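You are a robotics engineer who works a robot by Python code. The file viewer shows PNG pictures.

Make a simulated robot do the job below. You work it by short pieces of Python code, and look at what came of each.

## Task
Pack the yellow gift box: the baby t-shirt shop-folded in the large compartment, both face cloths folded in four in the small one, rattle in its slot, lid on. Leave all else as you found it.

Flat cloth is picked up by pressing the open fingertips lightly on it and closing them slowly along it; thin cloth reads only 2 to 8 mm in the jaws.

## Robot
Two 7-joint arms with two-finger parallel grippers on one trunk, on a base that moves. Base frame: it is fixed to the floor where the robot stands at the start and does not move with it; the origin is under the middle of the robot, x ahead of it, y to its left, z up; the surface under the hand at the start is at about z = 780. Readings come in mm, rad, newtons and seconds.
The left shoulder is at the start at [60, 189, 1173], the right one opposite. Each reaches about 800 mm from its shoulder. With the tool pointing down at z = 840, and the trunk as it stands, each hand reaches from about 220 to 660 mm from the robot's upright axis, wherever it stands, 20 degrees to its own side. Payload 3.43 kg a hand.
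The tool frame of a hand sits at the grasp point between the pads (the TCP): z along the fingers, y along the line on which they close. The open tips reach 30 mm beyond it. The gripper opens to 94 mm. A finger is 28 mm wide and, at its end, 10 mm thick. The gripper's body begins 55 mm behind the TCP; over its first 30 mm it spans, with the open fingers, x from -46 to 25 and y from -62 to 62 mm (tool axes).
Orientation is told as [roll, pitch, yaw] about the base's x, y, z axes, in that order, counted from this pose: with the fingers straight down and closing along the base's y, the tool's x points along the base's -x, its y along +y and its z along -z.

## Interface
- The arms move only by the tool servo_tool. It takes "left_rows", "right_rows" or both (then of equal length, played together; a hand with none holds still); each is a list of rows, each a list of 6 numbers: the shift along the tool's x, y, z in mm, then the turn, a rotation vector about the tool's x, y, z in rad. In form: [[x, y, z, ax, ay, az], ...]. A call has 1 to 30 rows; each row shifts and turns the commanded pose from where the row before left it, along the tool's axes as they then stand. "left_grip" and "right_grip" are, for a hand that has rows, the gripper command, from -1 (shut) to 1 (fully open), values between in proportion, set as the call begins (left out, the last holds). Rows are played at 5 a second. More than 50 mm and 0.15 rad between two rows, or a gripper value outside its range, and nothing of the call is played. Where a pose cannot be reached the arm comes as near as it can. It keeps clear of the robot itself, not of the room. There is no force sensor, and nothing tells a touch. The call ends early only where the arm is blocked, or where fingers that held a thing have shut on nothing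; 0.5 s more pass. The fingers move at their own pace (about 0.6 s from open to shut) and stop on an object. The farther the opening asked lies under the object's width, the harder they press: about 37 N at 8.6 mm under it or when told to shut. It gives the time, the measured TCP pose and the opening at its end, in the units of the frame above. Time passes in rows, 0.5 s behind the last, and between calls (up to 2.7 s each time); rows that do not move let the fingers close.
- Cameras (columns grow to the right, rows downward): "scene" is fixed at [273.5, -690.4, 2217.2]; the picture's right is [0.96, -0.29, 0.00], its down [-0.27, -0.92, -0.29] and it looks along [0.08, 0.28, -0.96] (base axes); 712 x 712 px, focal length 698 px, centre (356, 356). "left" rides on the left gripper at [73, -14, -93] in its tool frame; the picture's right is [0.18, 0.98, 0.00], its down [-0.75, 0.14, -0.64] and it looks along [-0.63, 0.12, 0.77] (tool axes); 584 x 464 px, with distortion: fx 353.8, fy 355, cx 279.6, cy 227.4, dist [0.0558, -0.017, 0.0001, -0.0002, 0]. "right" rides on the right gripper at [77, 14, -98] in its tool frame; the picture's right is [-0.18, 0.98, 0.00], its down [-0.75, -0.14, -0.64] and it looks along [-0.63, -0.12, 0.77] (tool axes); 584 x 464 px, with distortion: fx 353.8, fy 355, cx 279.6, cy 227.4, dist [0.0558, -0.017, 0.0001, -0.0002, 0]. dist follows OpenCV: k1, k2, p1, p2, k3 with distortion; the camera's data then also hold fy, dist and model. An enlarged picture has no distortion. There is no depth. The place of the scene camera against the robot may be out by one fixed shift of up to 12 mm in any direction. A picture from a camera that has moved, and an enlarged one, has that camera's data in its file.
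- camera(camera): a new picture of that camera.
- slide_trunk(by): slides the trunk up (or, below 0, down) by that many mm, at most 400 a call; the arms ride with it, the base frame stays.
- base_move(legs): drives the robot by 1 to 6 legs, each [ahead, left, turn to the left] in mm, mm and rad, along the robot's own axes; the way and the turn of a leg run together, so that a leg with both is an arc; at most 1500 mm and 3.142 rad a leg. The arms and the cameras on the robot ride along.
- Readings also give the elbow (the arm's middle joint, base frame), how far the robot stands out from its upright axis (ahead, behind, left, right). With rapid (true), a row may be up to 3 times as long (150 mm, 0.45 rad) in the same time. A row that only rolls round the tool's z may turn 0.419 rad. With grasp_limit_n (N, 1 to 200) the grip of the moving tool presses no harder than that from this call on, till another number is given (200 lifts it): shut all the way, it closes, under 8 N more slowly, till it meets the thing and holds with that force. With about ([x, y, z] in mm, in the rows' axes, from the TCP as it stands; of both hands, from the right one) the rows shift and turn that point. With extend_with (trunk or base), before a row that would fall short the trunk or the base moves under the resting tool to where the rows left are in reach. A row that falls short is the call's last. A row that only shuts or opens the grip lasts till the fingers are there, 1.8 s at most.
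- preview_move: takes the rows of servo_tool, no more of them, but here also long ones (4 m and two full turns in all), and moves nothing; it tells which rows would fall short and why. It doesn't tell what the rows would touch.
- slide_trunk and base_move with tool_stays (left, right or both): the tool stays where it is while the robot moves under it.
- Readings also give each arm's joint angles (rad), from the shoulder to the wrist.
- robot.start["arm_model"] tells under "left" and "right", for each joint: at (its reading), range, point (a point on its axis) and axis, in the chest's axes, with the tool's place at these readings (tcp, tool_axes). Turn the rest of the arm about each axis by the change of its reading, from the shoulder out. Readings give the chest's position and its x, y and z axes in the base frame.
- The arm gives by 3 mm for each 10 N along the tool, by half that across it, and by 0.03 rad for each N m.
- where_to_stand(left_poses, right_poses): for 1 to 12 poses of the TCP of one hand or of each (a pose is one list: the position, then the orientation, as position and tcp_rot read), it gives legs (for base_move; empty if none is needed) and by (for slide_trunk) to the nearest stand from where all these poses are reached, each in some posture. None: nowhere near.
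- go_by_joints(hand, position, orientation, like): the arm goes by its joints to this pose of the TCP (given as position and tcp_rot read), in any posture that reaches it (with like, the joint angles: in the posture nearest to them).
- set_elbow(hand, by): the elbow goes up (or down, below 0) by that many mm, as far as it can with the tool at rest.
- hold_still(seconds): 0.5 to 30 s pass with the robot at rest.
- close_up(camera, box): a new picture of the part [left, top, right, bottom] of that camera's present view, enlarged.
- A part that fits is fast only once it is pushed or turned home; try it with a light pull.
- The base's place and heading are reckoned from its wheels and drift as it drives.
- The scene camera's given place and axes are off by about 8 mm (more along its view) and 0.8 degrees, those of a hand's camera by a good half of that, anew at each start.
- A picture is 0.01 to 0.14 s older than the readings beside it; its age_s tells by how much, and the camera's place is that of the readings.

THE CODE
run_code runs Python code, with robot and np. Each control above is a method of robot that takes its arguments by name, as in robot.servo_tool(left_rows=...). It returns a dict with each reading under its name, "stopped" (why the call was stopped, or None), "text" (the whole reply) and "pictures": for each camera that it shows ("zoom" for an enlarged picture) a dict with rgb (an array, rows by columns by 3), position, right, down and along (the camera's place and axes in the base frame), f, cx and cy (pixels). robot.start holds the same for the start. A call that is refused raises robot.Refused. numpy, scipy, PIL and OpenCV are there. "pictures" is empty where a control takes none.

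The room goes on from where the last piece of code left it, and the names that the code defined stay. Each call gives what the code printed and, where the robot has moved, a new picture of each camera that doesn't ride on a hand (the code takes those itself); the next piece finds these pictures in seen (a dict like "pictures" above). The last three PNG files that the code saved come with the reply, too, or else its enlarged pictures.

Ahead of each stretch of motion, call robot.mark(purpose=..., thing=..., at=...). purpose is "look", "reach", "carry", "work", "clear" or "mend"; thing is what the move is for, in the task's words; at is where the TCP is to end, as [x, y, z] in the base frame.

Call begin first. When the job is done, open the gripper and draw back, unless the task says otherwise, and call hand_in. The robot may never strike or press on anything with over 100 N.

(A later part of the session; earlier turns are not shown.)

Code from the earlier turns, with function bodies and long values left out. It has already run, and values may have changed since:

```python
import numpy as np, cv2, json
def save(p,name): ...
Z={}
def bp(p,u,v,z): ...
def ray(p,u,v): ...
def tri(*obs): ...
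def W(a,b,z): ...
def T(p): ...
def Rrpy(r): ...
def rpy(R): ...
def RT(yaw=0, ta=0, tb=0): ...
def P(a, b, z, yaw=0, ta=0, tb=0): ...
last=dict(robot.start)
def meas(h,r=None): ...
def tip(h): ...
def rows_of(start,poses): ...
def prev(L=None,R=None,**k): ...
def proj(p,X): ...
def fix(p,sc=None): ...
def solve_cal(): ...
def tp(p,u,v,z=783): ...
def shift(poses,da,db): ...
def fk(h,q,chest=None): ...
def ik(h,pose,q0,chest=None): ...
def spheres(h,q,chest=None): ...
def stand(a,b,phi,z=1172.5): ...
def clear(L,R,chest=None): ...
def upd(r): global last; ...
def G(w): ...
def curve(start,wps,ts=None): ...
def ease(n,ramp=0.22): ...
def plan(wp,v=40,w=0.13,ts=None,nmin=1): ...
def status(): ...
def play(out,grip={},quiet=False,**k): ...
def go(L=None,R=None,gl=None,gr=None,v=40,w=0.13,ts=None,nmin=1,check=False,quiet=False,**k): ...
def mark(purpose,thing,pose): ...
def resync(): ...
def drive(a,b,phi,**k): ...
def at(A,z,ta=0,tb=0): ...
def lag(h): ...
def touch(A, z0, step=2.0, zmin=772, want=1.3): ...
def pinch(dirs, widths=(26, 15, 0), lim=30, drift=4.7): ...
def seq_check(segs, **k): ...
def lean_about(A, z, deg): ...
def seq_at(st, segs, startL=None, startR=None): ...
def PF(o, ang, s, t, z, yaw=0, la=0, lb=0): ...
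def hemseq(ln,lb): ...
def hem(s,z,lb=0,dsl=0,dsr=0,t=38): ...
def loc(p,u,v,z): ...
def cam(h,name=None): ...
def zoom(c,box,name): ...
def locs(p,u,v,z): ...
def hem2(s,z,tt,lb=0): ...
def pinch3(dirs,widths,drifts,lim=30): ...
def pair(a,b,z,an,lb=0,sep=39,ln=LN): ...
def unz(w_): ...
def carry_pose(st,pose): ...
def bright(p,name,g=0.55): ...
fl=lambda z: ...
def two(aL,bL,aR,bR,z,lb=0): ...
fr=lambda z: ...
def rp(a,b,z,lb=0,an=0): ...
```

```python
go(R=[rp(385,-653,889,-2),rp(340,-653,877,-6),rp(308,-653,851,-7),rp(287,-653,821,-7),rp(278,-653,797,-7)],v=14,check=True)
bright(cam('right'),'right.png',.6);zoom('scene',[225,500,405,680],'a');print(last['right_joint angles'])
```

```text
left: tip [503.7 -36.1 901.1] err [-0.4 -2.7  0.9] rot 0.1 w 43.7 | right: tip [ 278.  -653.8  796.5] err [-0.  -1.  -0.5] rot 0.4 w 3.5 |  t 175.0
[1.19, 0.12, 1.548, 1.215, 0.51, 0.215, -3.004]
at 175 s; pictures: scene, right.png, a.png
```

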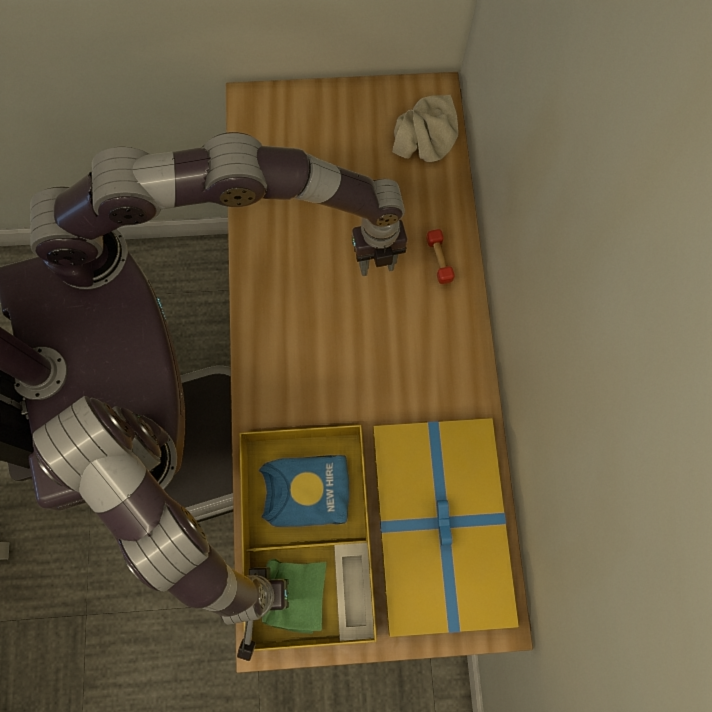

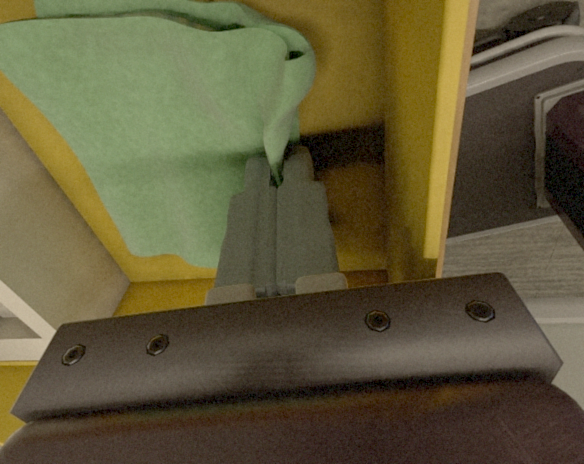

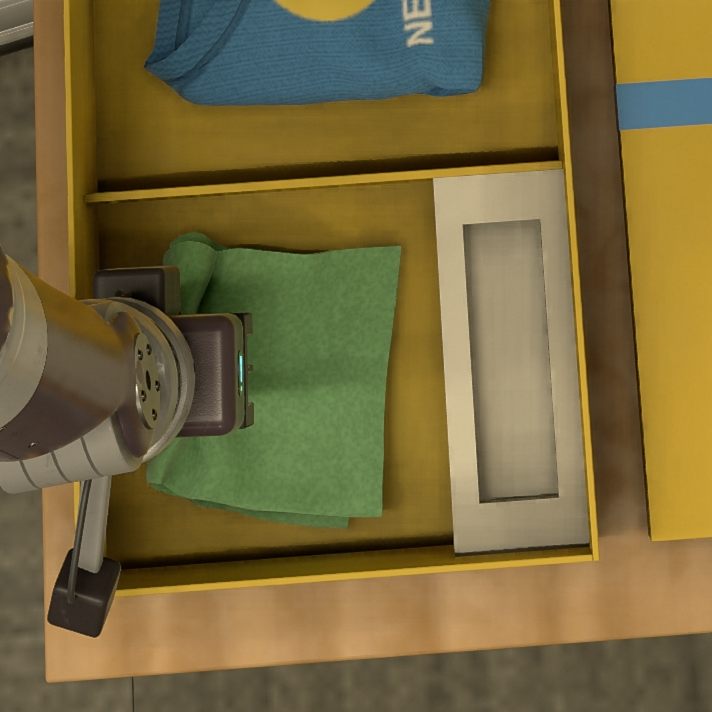

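```python
mark('clear','green face cloth',rp(330,-520,930))
go(R=[rp(276,-653,798,-4,-2)],gr=38,nmin=2,check=True)
go(R=[rp(276,-653,850,-2,-4),rp(290,-640,915,0,-12),rp(380,-440,925,0,-55)],v=36,check=True)
zoom('scene',[225,500,405,680],'a');cam('right')
```

```text
left: tip [504.1 -36.5 901.1] err [-0.1 -3.1  0.9] rot 0.1 w 43.7 | right: tip [ 276.5 -654.1  797.2] err [ 0.3 -1.2 -0.8] rot 0.3 w 37.8 |  t 175.8
left: tip [503.9 -35.8 901. ] err [-0.3 -2.4  0.8] rot 0.1 w 43.7 | right: tip [ 379.9 -441.1  925.3] err [-0.1 -1.2  0.3] rot 0.2 w 37.8 |  t 179.4
at 179 s; pictures: scene, a.png, right.png
```

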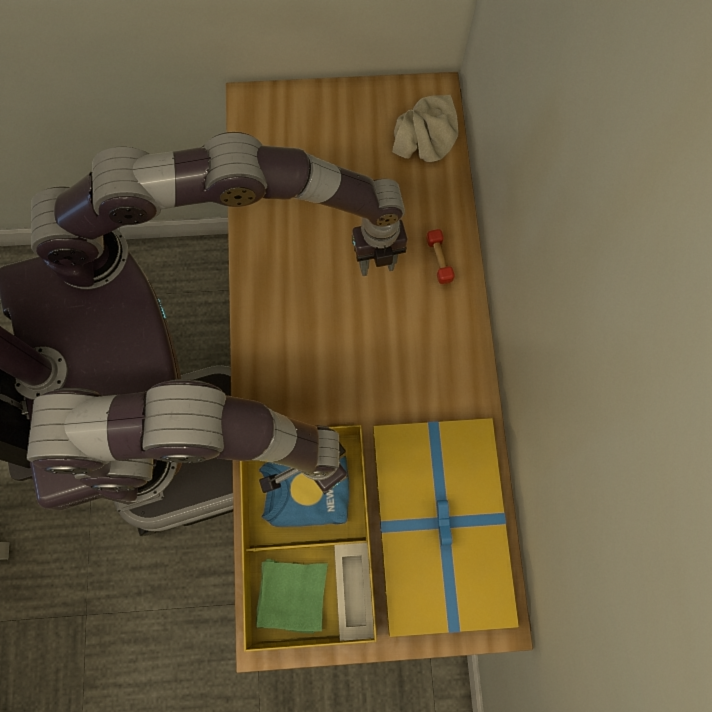

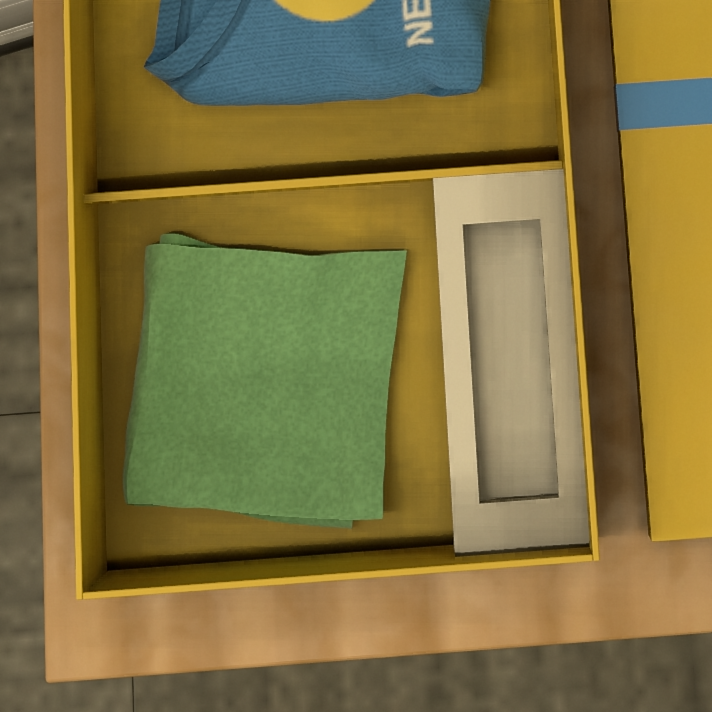

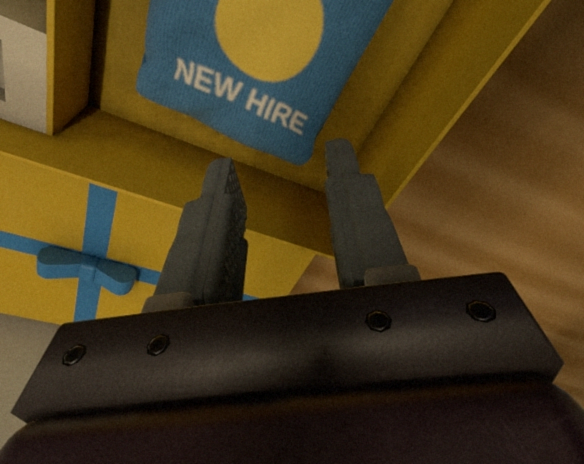

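```python
Z['r8']=Z['right']
Bf=fix(Z['beige'])
for n,a,b,c in [('C1',(134,245),(450,117),(123,513)),('C3',(224,367),(258,87),(322,558)),('loop',(497,225),(375,360),(255,212))]:
    X,e=tri((Z['lb'],*a),(Z['rb'],*b)); X2,e2=tri((Z['lb'],*a),(Z['rb'],*b),(Bf,*c)); print(n,T(X),np.round(e,1),T(X2),np.round(e2,1),'scene at that z',tp(Z['beige'],*c,X[2]))
def epi(pa,uv,pb,poly):
    # point of the ray through uv (pa) whose picture in pb lies nearest to the polyline
    best=None; poly=np.array(poly,float); dense=np.vstack([np.linspace(poly[i],poly[i+1],40) for i in range(len(poly)-1)])
    for z in np.arange(778,860,0.5):
        X=bp(pa,*uv,z); d=np.linalg.norm(dense-proj(pb,X),axis=1).min()
        if best is None or d<best[0]: best=(d,X)
    return T(best[1]),round(best[0],1)
e1=[(134,245),(180,256),(240,267),(300,262),(355,245),(400,222),(450,195),(480,197)]
for uv in [(441,160),(428,205),(412,255),(402,300)]: print('edge from C1',epi(Z['rb'],uv,Z['lb'],e1))
e3=[(224,367),(260,355),(300,335),(350,305),(400,278),(450,260),(485,245)]
for uv in [(262,120),(275,160),(295,205),(320,255),(340,300)]: print('edge from C3',epi(Z['rb'],uv,Z['lb'],e3))
e4=[(134,245),(143,285),(155,315),(180,338),(205,355),(230,360),(270,345)]
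for uv in [(420,105),(380,94),(340,86),(310,115)]: print('side from C1',epi(Z['rb'],uv,Z['lb'],e4))
e5=[(224,367),(235,395),(250,413),(275,420),(320,403),(400,385)]
for uv in [(235,80),(200,71),(160,73),(133,87)]: print('side from C3',epi(Z['rb'],uv,Z['lb'],e5))
```

```text
C1 [564.6 299.2 787. ] [1.3 1.3] [571.3 297.5 778.6] [3.1 6.8 6.1] scene at that z [574.6 287.1 787. ]
C3 [626.3 277.  791.2] [1.3 1.3] [635.2 274.9 782.2] [3.1 7.5 6.1] scene at that z [637.6 263.9 791.2]
loop [604.1 371.6 836.5] [2.4 2.4] [615.3 373.2 827.5] [5.  8.  7.1] scene at that z [620.5 363.6 836.5]
edge from C1 (array([568.8, 309.3, 800.5]), np.float64(0.7))
edge from C1 (array([573.4, 319.6, 813.5]), np.float64(0.6))
edge from C1 (array([582.3, 335.1, 822.5]), np.float64(0.5))
edge from C1 (array([595.8, 358.4, 820.5]), np.float64(0.4))
edge from C3 (array([634.2, 292.5, 789.5]), np.float64(0.3))
edge from C3 (array([636.1, 309.1, 791.5]), np.float64(0.7))
edge from C3 (array([634.3, 327. , 796.5]), np.float64(0.4))
edge from C3 (array([627.2, 343.6, 807.5]), np.float64(0.5))
edge from C3 (array([620.6, 357.3, 819. ]), np.float64(0.4))
side from C1 (array([573. , 291.1, 791. ]), np.float64(0.5))
side from C1 (array([584.4, 283.9, 793. ]), np.float64(0.4))
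side from C1 (array([598.3, 280.1, 791.5]), np.float64(0.3))
side from C1 (array([607.2, 284.6, 802. ]), np.float64(0.3))
side from C3 (array([632.7, 272.6, 794. ]), np.float64(0.1))
side from C3 (array([643.6, 268.1, 793.5]), np.float64(0.2))
side from C3 (array([658.4, 267.7, 793. ]), np.float64(0.5))
side from C3 (array([680.8, 278.5, 781.5]), np.float64(0.6))
at 179 s; pictures: none, as the robot has not moved
```

```python
S4=(70,138,22)
seq_at(S4,[([P(578,285,880,63),P(583,293,783,63)],[P(500,10,925,0)]),
([P(560,290,830,50),P(450,300,850,10)],[P(560,150,900,-50)]),
([P(450,300,850,10)],[P(640,280,850,-90),P(640,280,785,-90)]),
([P(400,280,950,0),P(355,270,1060,0)],[P(600,280,950,-40),P(565,270,1060,0)]),
([P(355,250,1000,0),P(355,110,890,0),P(355,235,795,0)],[P(565,250,1000,0),P(565,110,890,0),P(565,235,795,0)])])
print(last['left_joint angles'])
```

```text
30 left hand would fall short: row 26, 27, 28 (row 26: the arm would meet the robot's body; short by 22.0 mm and 0.0 rad; another posture of the arm reaches the last pose; with extend_with the robot looks for a place from which the rows are in reach)
right hand would fall short: row 22 (row 22: joint 6 at its end (1 is at the shoulder); short by 21.0 mm and 0.122 rad; another posture of the arm reaches the last pose; with extend_with the robot looks for a place from which the rows are in reach)
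[256, 252, 213, 196, 181, 129, 119, 125, 147, 112, 81, 41, 34, 58, 70, 49, 39, 41, 53, 58, 65, 49, 52, 52, 52, 34, 25, 25, 34, 36]
[-0.162, 0.902, 0.377, 0.997, 0.091, 0.873, -1.545]
at 179 s; pictures: scene
```

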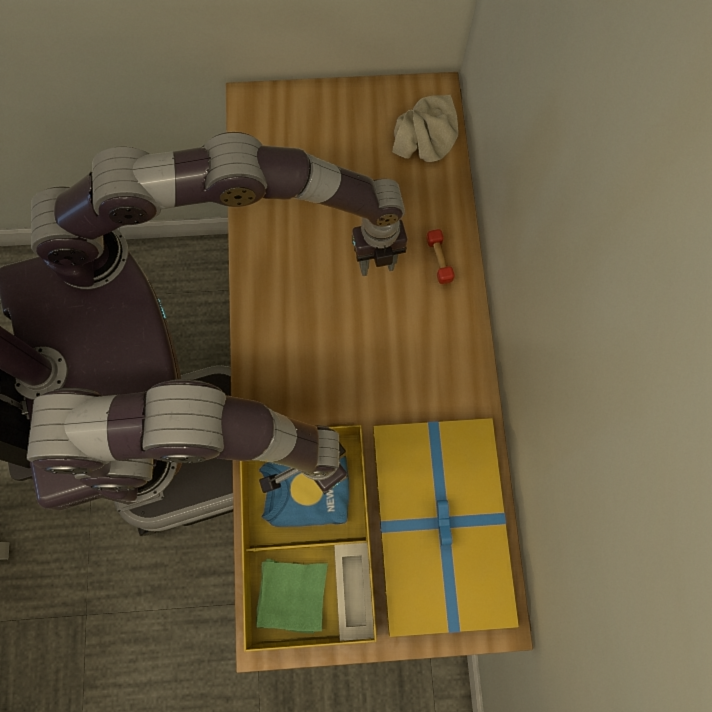

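```python
o2=(490,215);an2=-20
def bp2(t,z,la=0,sep=104,s=0): return PF(o2,an2,s-sep,t,z,0,la),PF(o2,an2,s+sep,t,z+2,0,la)
def seq_atz(st,dz,segs):
    f=lambda ps:[(p-np.array([0,0,dz]),R) for p,R in ps] if ps else None
    seq_at(st,[(f(L),f(R)) for L,R in segs])
segs=[([P(578,285,880,63),P(583,293,783,63)],[P(500,10,925,0)]),
([P(560,290,830,50),P(450,300,850,10)],[P(560,150,900,-50)]),
([P(450,300,850,10)],[P(640,280,850,-90),P(640,280,785,-90)]),
([P(430,310,950,-10),bp2(70,1035)[0]],[P(610,270,950,-50),bp2(70,1035)[1]]),
unz([bp2(50,990),bp2(-90,890),bp2(30,795)])]
for dz in (0,70): print(dz);seq_atz(S4,dz,segs)
```

```text
0
30 right hand would fall short: row 23 (row 23: joint 6 at its end (1 is at the shoulder); short by 13.0 mm and 0.07 rad; another posture of the arm reaches the last pose; with extend_with the robot looks for a place from which the rows are in reach)
[256, 252, 239, 196, 181, 150, 129, 125, 147, 161, 112, 41, 37, 34, 58, 59, 49, 39, 45, 60, 57, 47, 47, 50, 50, 50, 50, 50, 50, 50]
70
30 every row is in reach
[256, 252, 238, 195, 182, 151, 130, 127, 149, 161, 112, 41, 37, 34, 58, 54, 45, 36, 43, 64, 57, 48, 50, 50, 50, 50, 50, 50, 50, 50]
at 179 s; pictures: scene
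```

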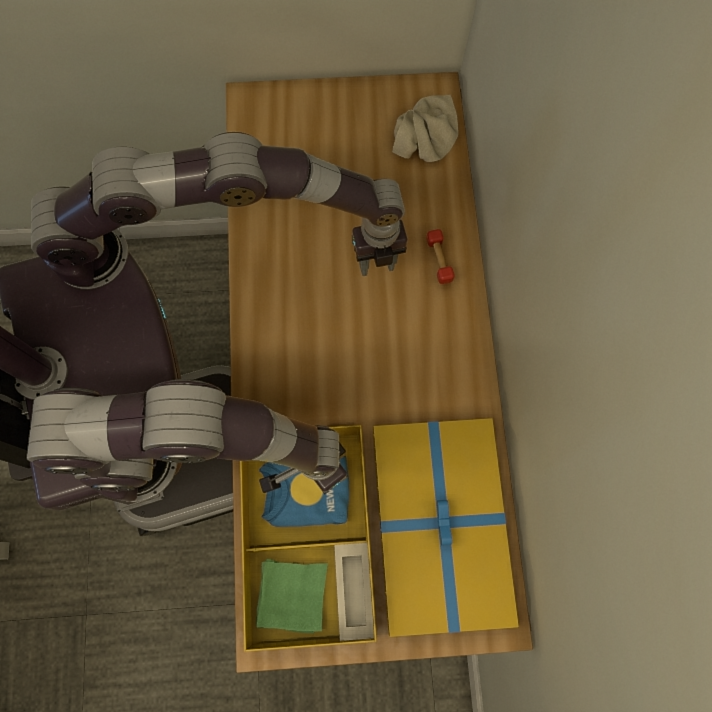

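```python
mark('reach','beige face cloth',P(583,293,783,63))
go([carry_pose(S4,P(572,272,885,63))],[carry_pose(S4,P(520,30,925,-60))],gl=26,gr=32,v=36,w=.148,check=True)
drive(*S4);status()
bright(cam('left'),'left.png',.8);cam('right')
```

```text
left: tip [ 492.6 -193.5  885.2] err [-0.7 -1.1  0.2] rot 0.2 w 27.3 | right: tip [ 410.4 -427.7  924.9] err [-0.2 -2.  -0.1] rot 0.4 w 31.6 |  t 184.2
base [ 66.8 124.8   0. ] 21.72355004501468 None
left: tip [568.9 256.5 885.6] err [0. 0. 0.] rot 0.0 w 27.3 | right: tip [516.3  13.8 924.8] err [0. 0. 0.] rot 0.0 w 31.6 |  t 187.2
at 187 s; pictures: scene, left.png, right.png
```

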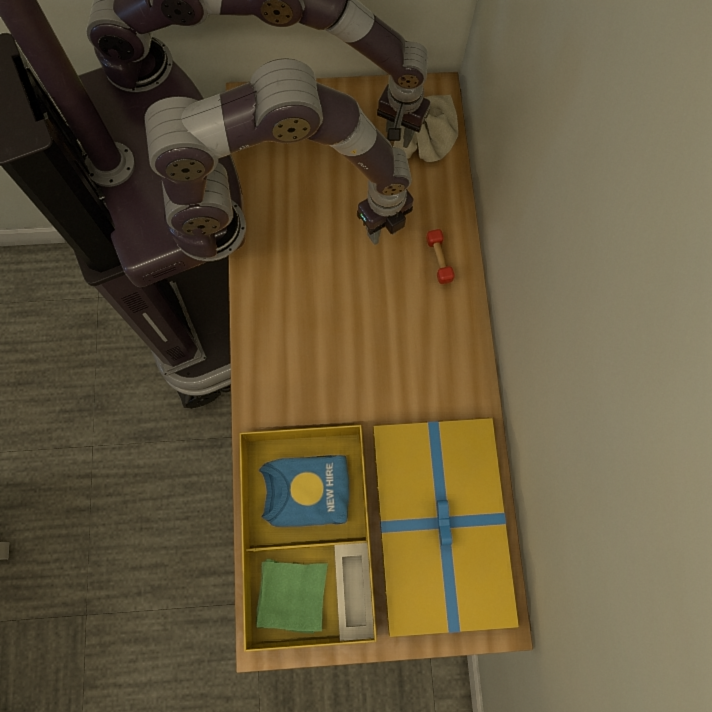

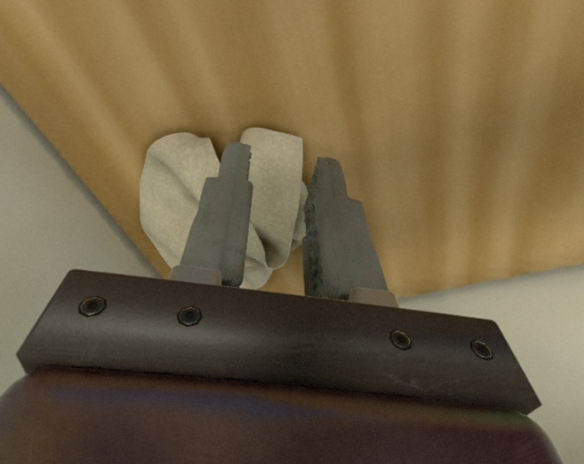

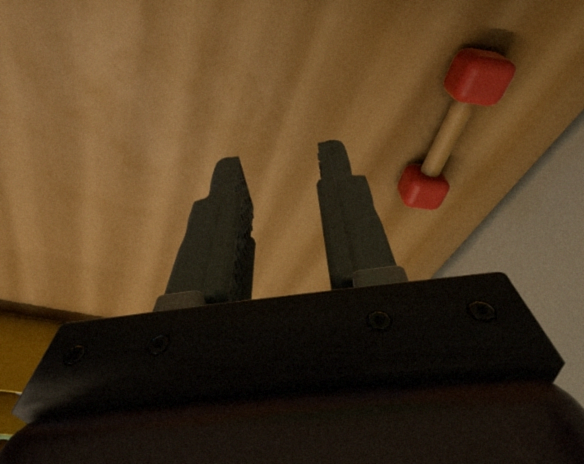

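```python
Z['l9']=Z['left'];Z['r9']=Z['right']
c1=tp(Z['left'],302,138,787);sd=tp(Z['left'],250,128,791.5);c3=tp(Z['left'],209,138,791)
print(c1,sd,c3)
u=(sd-c1)[:2];u/=np.linalg.norm(u);n_=np.array([-u[1],u[0]]);yawC=np.degrees(np.arctan2(u[1],u[0]))+90;print(yawC)
cc=c1[:2]+18*u+5*n_;print(cc)
go([P(cc[0],cc[1]-3,828,yawC)],v=20,check=True)
bright(zoom('left',[170,40,400,260],'a'),'a.png',.9)
```

```text
[562.6 292.5 787. ] [592.7 273.8 791.5] [621.  272.8 791. ]
58.220677408783104
[580.5 287.2]
left: tip [580.3 283.5 828.1] err [-0.2 -0.6  0.1] rot 0.2 w 27.3 | right: tip [516.1  13.1 924.9] err [-0.3 -0.7  0.1] rot 0.0 w 31.6 |  t 188.6
at 189 s; pictures: scene, a.png
```

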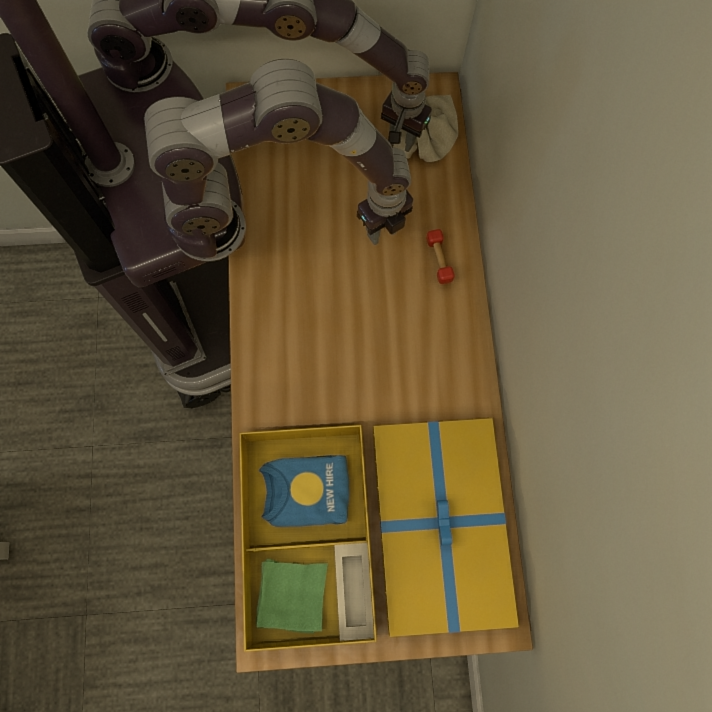

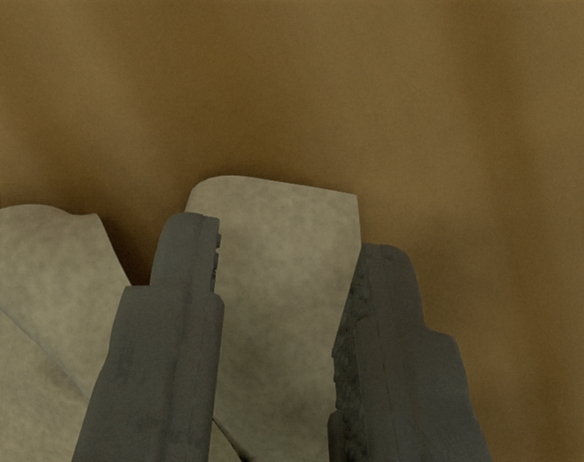

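```python
X,e=tri((Z['a'],357,195),(Z['l9'],302,138));print(T(X),e)
c1=tp(Z['a'],357,195,787);sd=tp(Z['a'],235,175,792);print(c1,sd)
u=(sd-c1)[:2];u/=np.linalg.norm(u);n_=np.array([-u[1],u[0]]);yawC=np.degrees(np.arctan2(u[1],u[0]))+90
cc=c1[:2]+19*u+5*n_;print(cc,yawC)
LA=(cc[0],cc[1],yawC)
go([at(LA,784.5)],v=12,check=True)
zz=touch({'left':lambda z:at(LA,z)},784.5,step=3.2,want=2,zmin=775)
bright(zoom('left',[170,40,400,260],'a'),'a.png',.9)
```

```text
[564.4 302.3 766.4] [0.32033979837830373, 0.3203397983782402]
[563.3 292.3 787. ] [586.7 275.6 792. ]
[581.6 285.4] 54.55726488673744
left: tip [582.1 284.9 785. ] err [ 0.5 -0.4  0.5] rot 0.2 w 24.6 | right: tip [516.2  13.3 924.8] err [-0.1 -0.5  0. ] rot 0.0 w 31.6 |  t 190.2
{'left': (781.3, np.float64(783.0), 1.7)}
{'left': (778.0999999999999, np.float64(782.2), 4.1)}
at 191 s; pictures: scene, a.png
```

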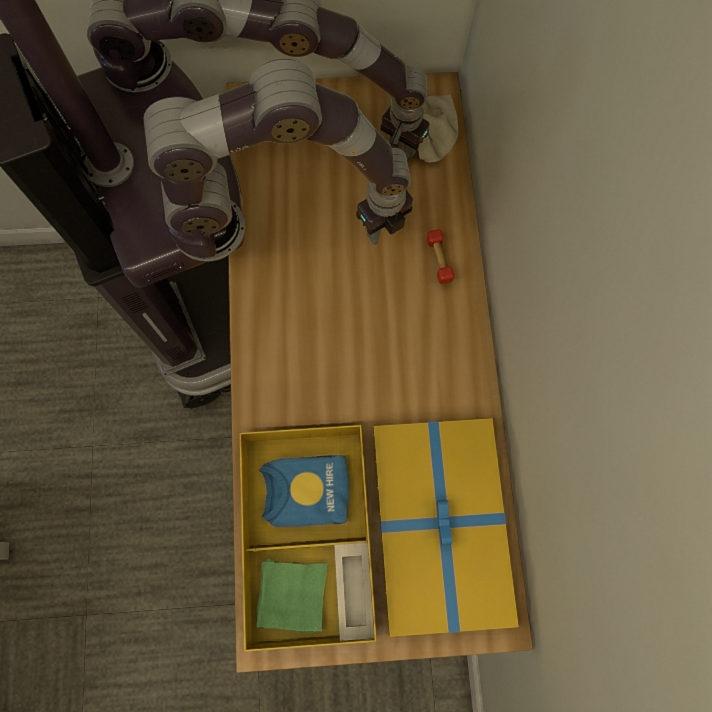

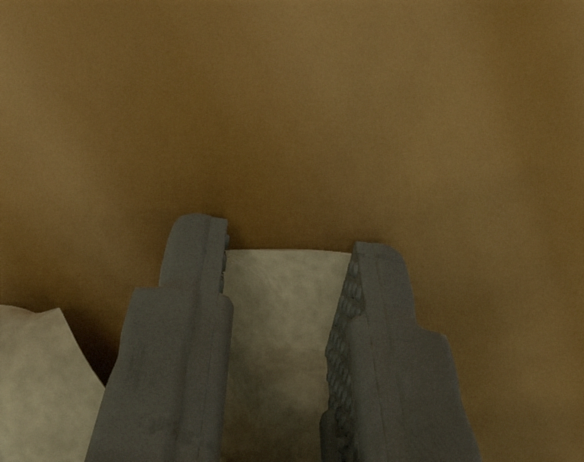

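```python
pinch({'left':u},widths=(14,0),drift=2)
bright(zoom('left',[170,40,400,260],'a'),'a.png',.9);zoom('scene',[375,80,475,180],'b')
```

```text
left: tip [584.  284.1 782.2] err [ 0.7 -0.2  4.1] rot 0.2 w 14.0 | right: tip [515.6  13.2 925. ] err [-0.7 -0.6  0.2] rot 0.0 w 31.6 |  t 192.4
left: tip [585.7 282.9 782.4] err [ 0.7 -0.3  4.3] rot 0.3 w 2.3 | right: tip [515.7  13.3 925.1] err [-0.6 -0.4  0.3] rot 0.0 w 31.6 |  t 193.5
at 194 s; pictures: scene, a.png, b.png
```

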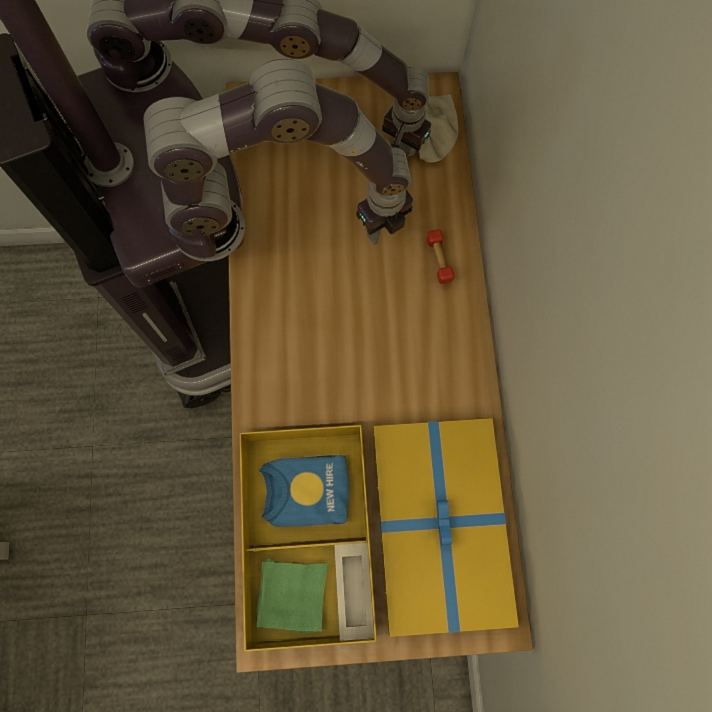

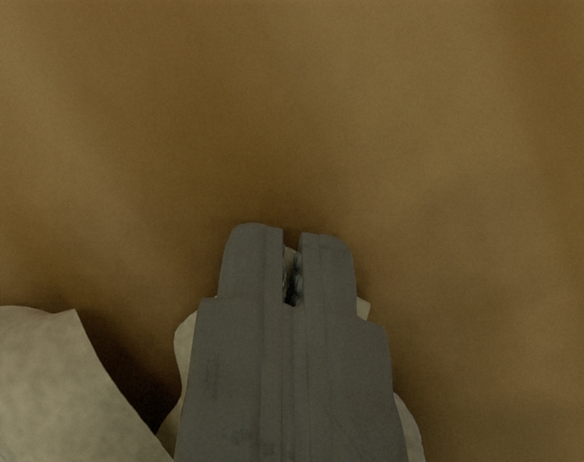

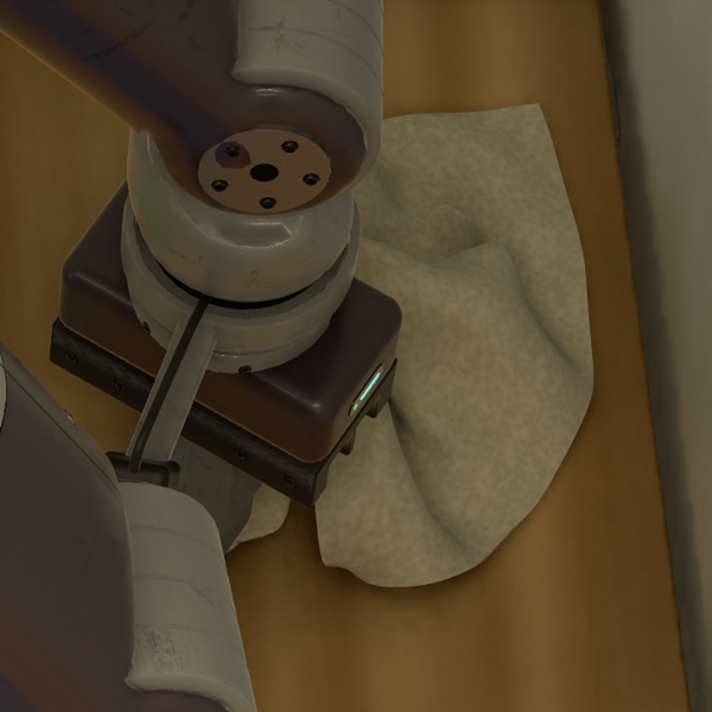

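```python
mark('work','beige face cloth',P(430,290,835,5))
go([P(570,283,815,48),P(500,286,835,22),P(430,290,835,0)],[P(530,50,920,-65),P(555,110,910,-75),P(580,170,900,-85)],v=26,check=True)
bright(cam('left'),'left.png',.9);bright(cam('right'),'right.png',.7);zoom('scene',[320,70,480,230],'b')
```

```text
left: tip [429.9 289.1 835.2] err [-0.2 -0.9  0.2] rot 0.3 w 2.0 | right: tip [579.6 170.3 900.1] err [-0.3  0.4  0.1] rot 0.4 w 31.6 |  t 196.6
at 197 s; pictures: scene, left.png, right.png, b.png
```

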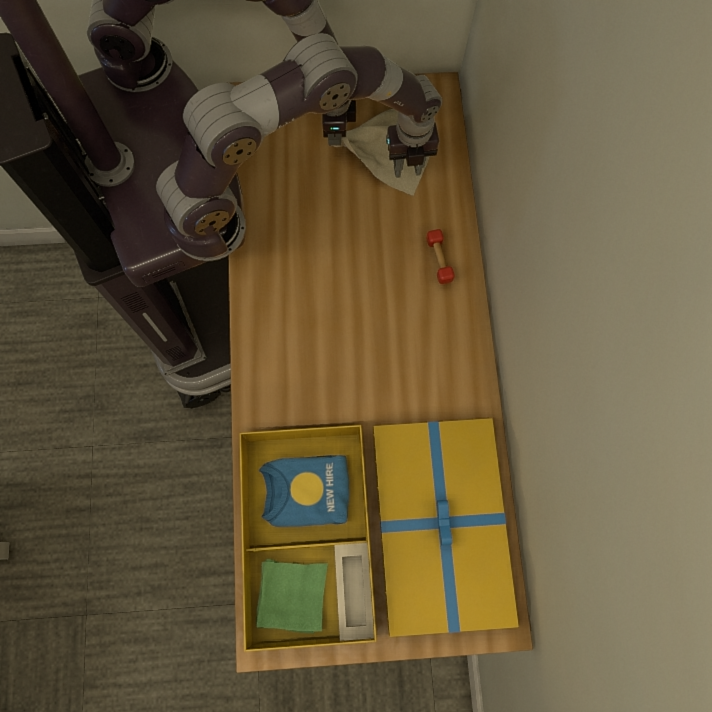

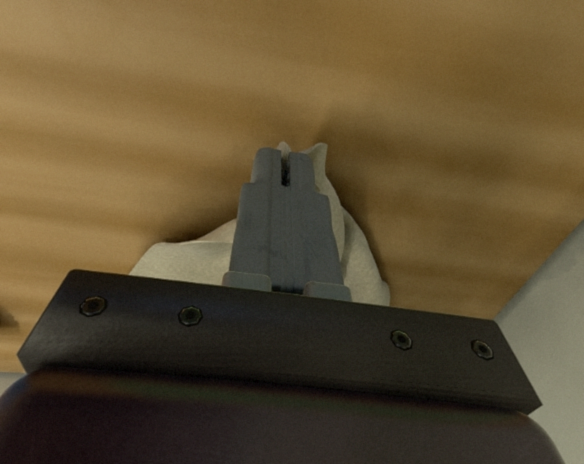

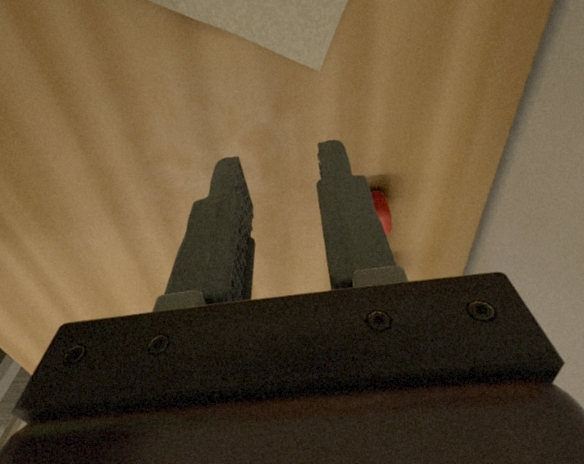

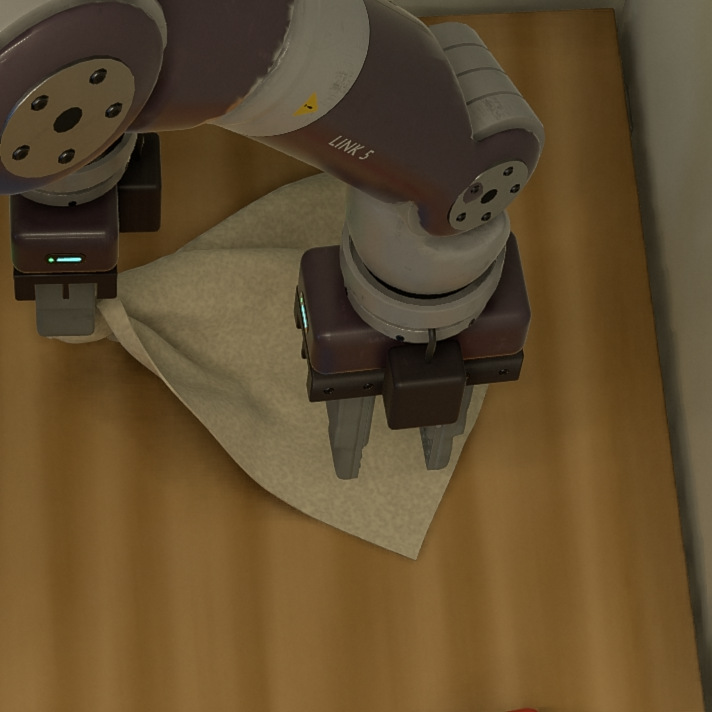

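```python
c3=tp(Z['right'],320,70,784);ed=tp(Z['right'],150,0,785);sd=tp(Z['right'],348,0,784);print(c3,ed,sd)
v_=(c3-ed)[:2];v_/=np.linalg.norm(v_);yaw3=np.degrees(np.arctan2(v_[1],v_[0]));n3=np.array([-v_[1],v_[0]])
cc=c3[:2]-20*v_+21*n3;RA=(cc[0],cc[1],yaw3);print(RA)
mark('reach','beige face cloth',at(RA,783))
go(R=[at(RA,822)],gr=30,v=26,w=.145,check=True)
bright(cam('right'),'right.png',.7)
```

```text
[603.4 174.5 784. ] [506.6 221.2 785. ] [620.1 210.7 784. ]
(np.float64(594.4696800701688), np.float64(202.09821380448378), np.float64(-25.74393148387137))
left: tip [429.9 289.1 835.2] err [-0.2 -0.9  0.2] rot 0.3 w 2.0 | right: tip [593.9 201.6 822.1] err [-0.5 -0.5  0.1] rot 0.1 w 31.6 |  t 199.0
at 199 s; pictures: scene, right.png
```

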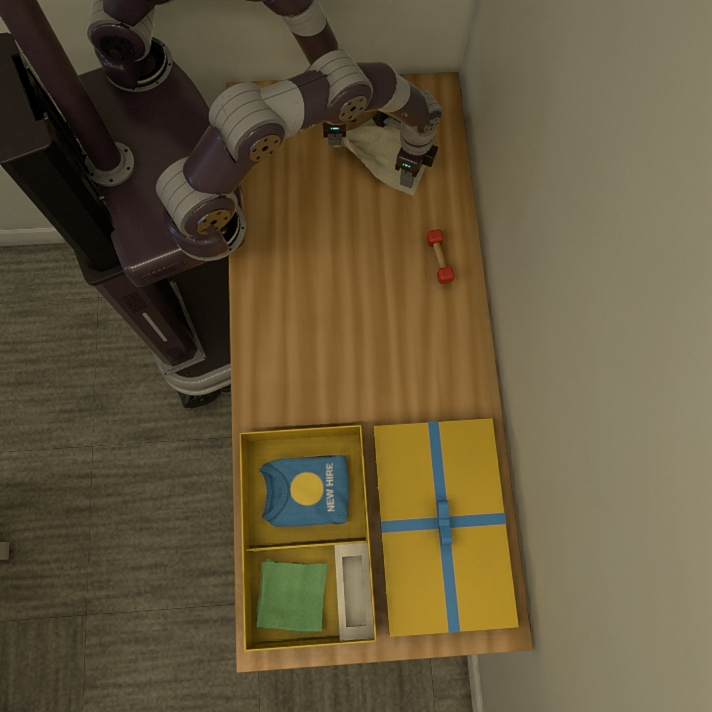

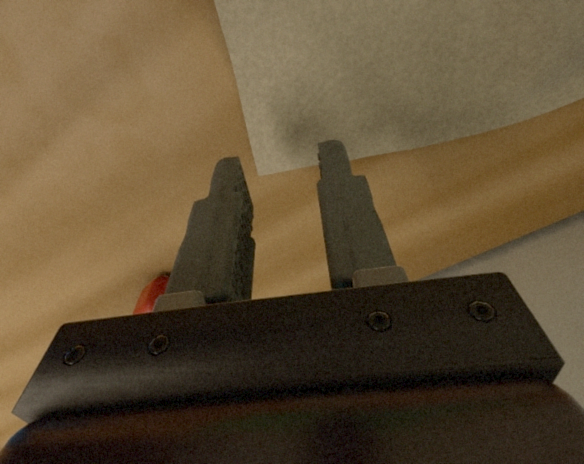

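```python
c3=tp(Z['right'],257,176,784);ed=tp(Z['right'],237,100,784);print(c3,ed)
cc=c3[:2]-21*v_+22*n3
fr=lambda z:PF(cc,yaw3,0,0,z,0,-0.7)
go(R=[fr(785.5)],v=14)
zz=touch({'right':fr},785.5,step=3.2,want=2.8,zmin=776)
pinch({'right':n3},widths=(20,0),drift=5)
bright(cam('right'),'right.png',.7)
```

```text
[604.4 175.2 784. ] [566.9 193.5 784. ]
left: tip [430.  289.2 835.2] err [-0.1 -0.8  0.2] rot 0.3 w 2.0 | right: tip [594.9 204.  785.7] err [-0.2 -0.2  0.2] rot 0.1 w 31.6 |  t 200.0
{'right': (782.3, np.float64(783.7), 1.4)}
{'right': (779.0999999999999, np.float64(783.4), 4.3)}
left: tip [429.4 288.9 835.3] err [-0.7 -1.1  0.3] rot 0.3 w 2.0 | right: tip [597.7 208.9 783.5] err [0.3 0.1 4.4] rot 0.5 w 19.9 |  t 202.1
left: tip [429.6 288.9 835.4] err [-0.6 -1.1  0.4] rot 0.3 w 2.0 | right: tip [599.3 213.3 783.5] err [-0.3  0.1  4.4] rot 0.4 w 1.6 |  t 202.9
at 203 s; pictures: scene, right.png
```

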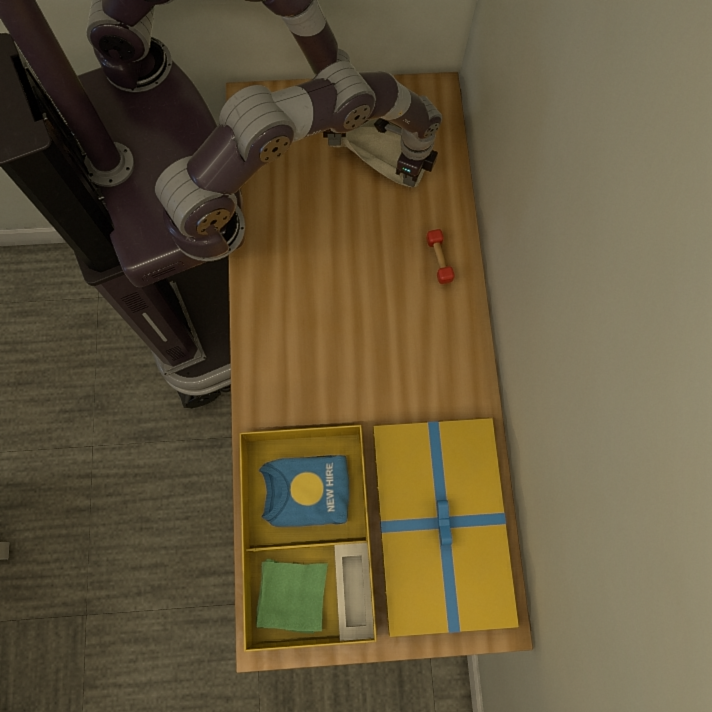

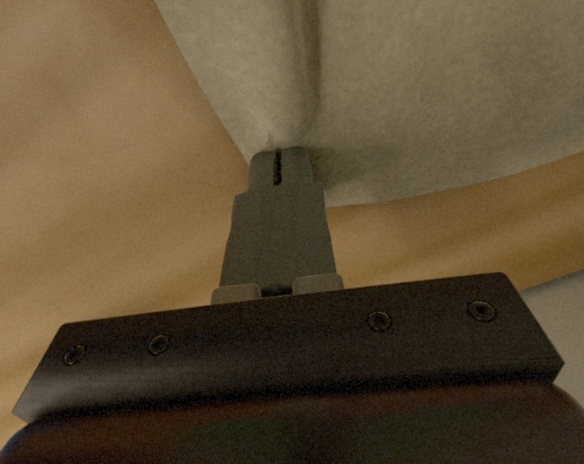

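```python
an2=-22;o2=(485,215)
def bp2(t,z,la=0,sep=107,s=0,lbr=0): return PF(o2,an2,s-sep,t,z,0,la),PF(o2,an2,s+sep,t,z+2,0,la,lbr)
Lw=[P(428,290,870,-8),PF(o2,an2,-100,58,950,0,4),bp2(62,1040,10)[0]]
Rw=[PF((600,216),-25,0,0,850),PF(o2,an2,106,55,952,0,4,-4),bp2(62,1040,10,lbr=-10)[1]]
mark('work','beige face cloth',Lw[-1])
go(Lw,Rw,v=26,check=True)
bright(cam('left'),'left.png',.9);bright(cam('right'),'right.png',.7);zoom('scene',[280,70,480,230],'b')
```

```text
left: tip [ 409.9  311.6 1040.5] err [ 0.7 -1.   0.5] rot 0.3 w 2.0 | right: tip [ 605.4  232.9 1042.3] err [-1.9  0.5  0.3] rot 0.4 w 1.6 |  t 206.3
at 208 s; pictures: scene, left.png, right.png, b.png
```

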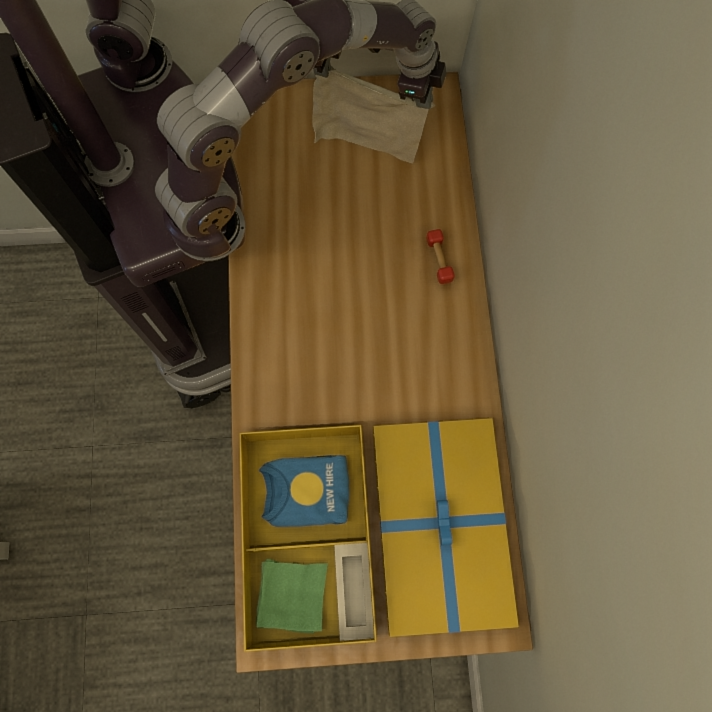

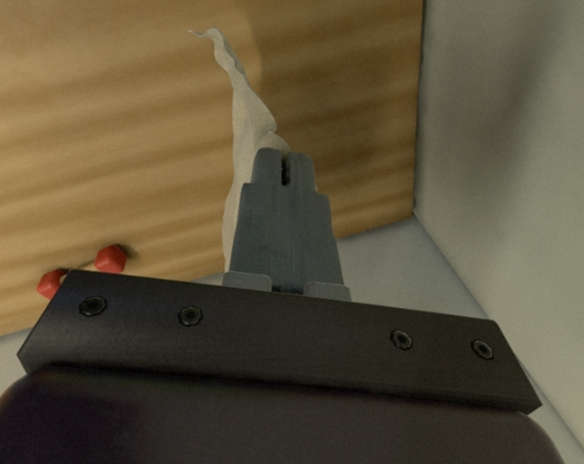

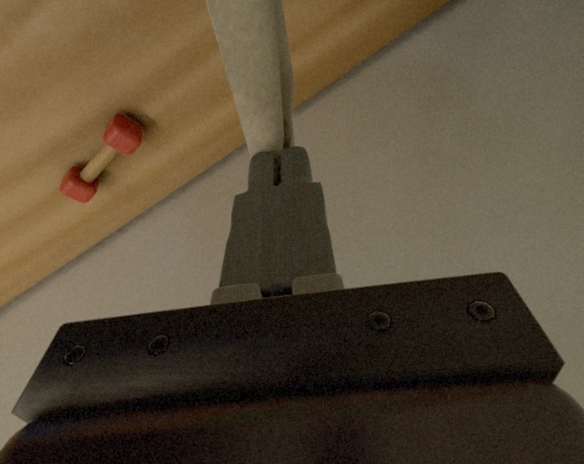

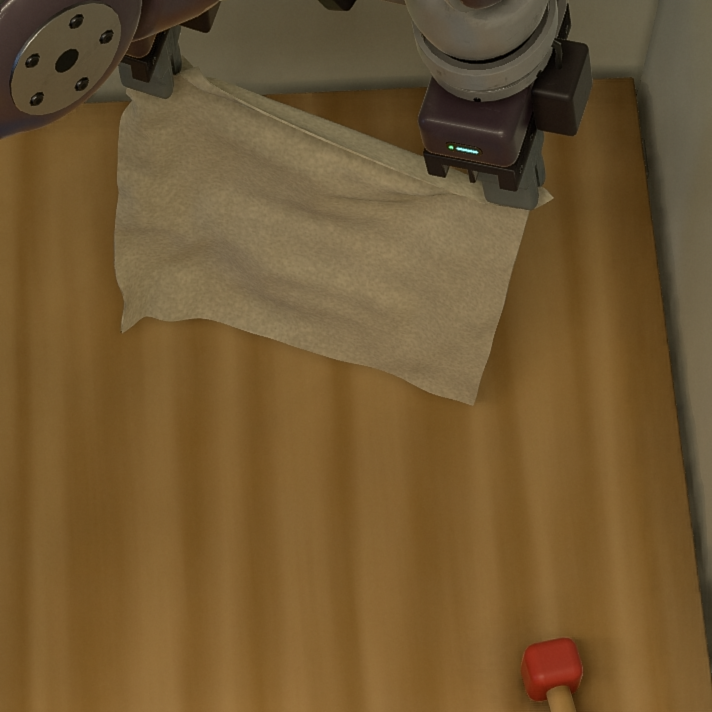

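```python
w_=[bp2(-20,1035,4,lbr=-7),bp2(-72,1022,0,lbr=-5),bp2(-52,996,0,lbr=-4),bp2(2,982,0,lbr=-4),bp2(60,944,0,lbr=-3),bp2(104,897,0,lbr=0)]
go(*unz(w_),v=22,check='only')
go(*unz(w_),v=22,check=True)
bright(cam('left'),'left.png',.9);bright(cam('right'),'right.png',.7);zoom('scene',[280,90,480,250],'b')
```

```text
23 rows every row is in reach [(38, 0, 0), (39, 0, 0), (43, 0, 0), (47, 0, 0), (49, 0, 0), (50, 0, 0), (53, 0, 0), (56, 0, 0), (56, 0, 0)]
left: tip [425.4 350.4 897.7] err [ 0.6 -1.1  0.7] rot 0.2 w 2.0 | right: tip [621.1 272.3 900.4] err [-2.1  0.9  1.4] rot 0.2 w 1.6 |  t 213.4
at 213 s; pictures: scene, left.png, right.png, b.png
```

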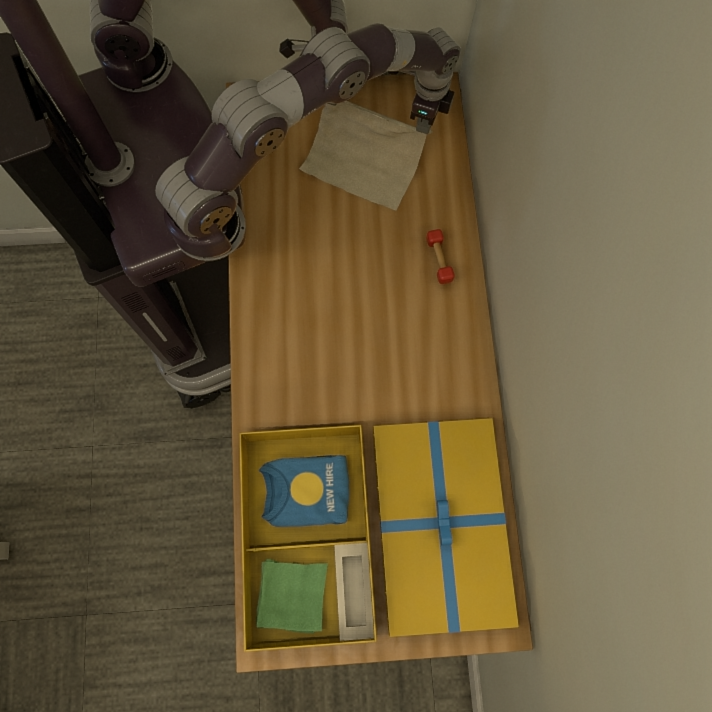

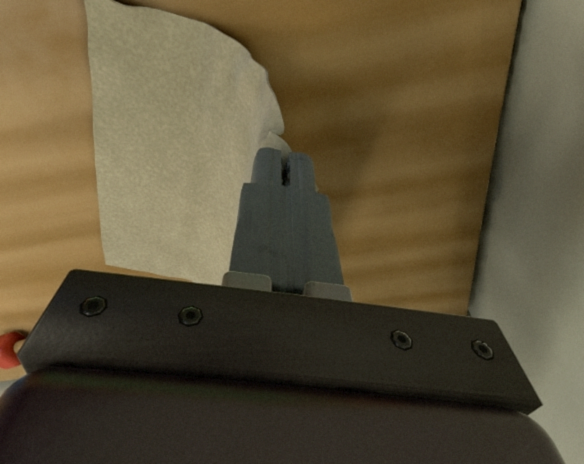

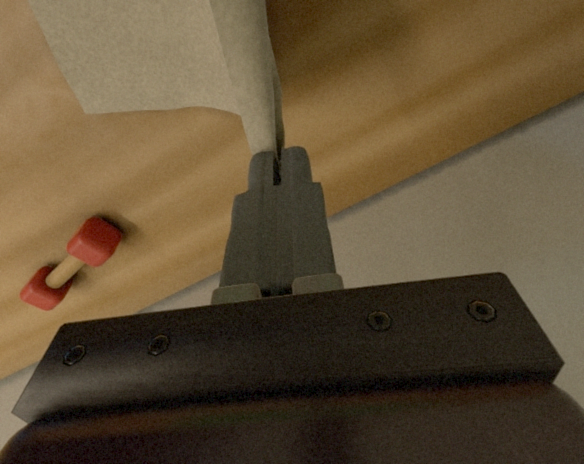

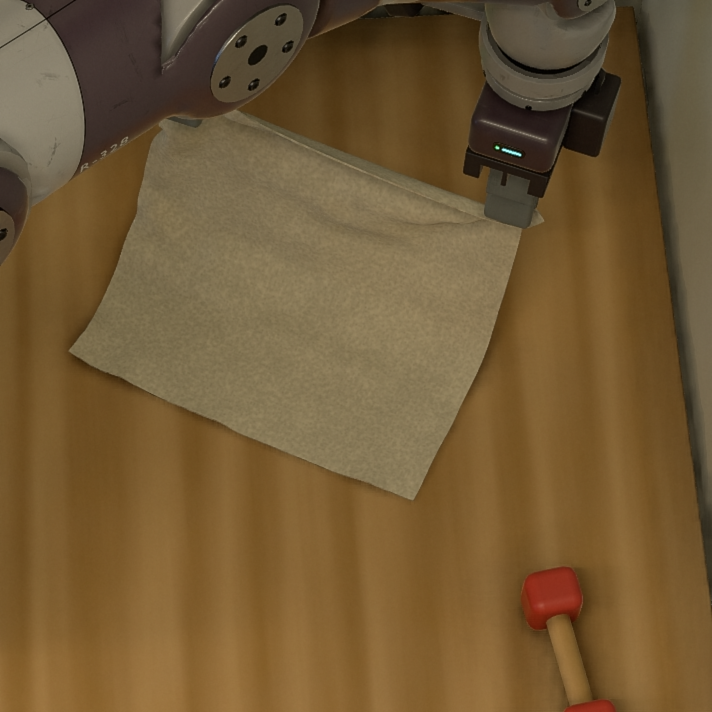

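```python
def loc2(X):
    x=np.array(X[:2])-np.array(o2); c,s_=np.cos(np.radians(an2)),np.sin(np.radians(an2)); return np.array([c*x[0]+s_*x[1],-s_*x[0]+c*x[1]])
cR=loc2(tp(Z['right'],86,114,784));print('R',cR,'L cam far corner',loc2(tp(Z['left'],105,264,782)),'L edge',loc2(tp(Z['left'],86,5,782)))
print('S',loc2(tp(Z['b'],68,351,783)),loc2(tp(Z['b'],414,500,783)))
te=cR[1]
w_=[bp2(92,868,2),bp2(52,846,5),bp2(te+48,818,8)]
go(*unz(w_),v=18,check=True)
bright(cam('left'),'left.png',.9);bright(cam('right'),'right.png',.7);zoom('scene',[280,90,480,250],'b')
```

```text
R [101.4 -35.5] L cam far corner [ 93.9 -27.3] L edge [-122.3  -10.3]
S [-136.4   -7.9] [109.9 -38.8]
left: tip [392.3 264.7 818.5] err [ 1.8 -1.8  0.5] rot 0.3 w 2.0 | right: tip [587.7 186.2 820.6] err [-1.1 -0.3  0.6] rot 0.2 w 1.6 |  t 216.1
at 216 s; pictures: scene, left.png, right.png, b.png
```

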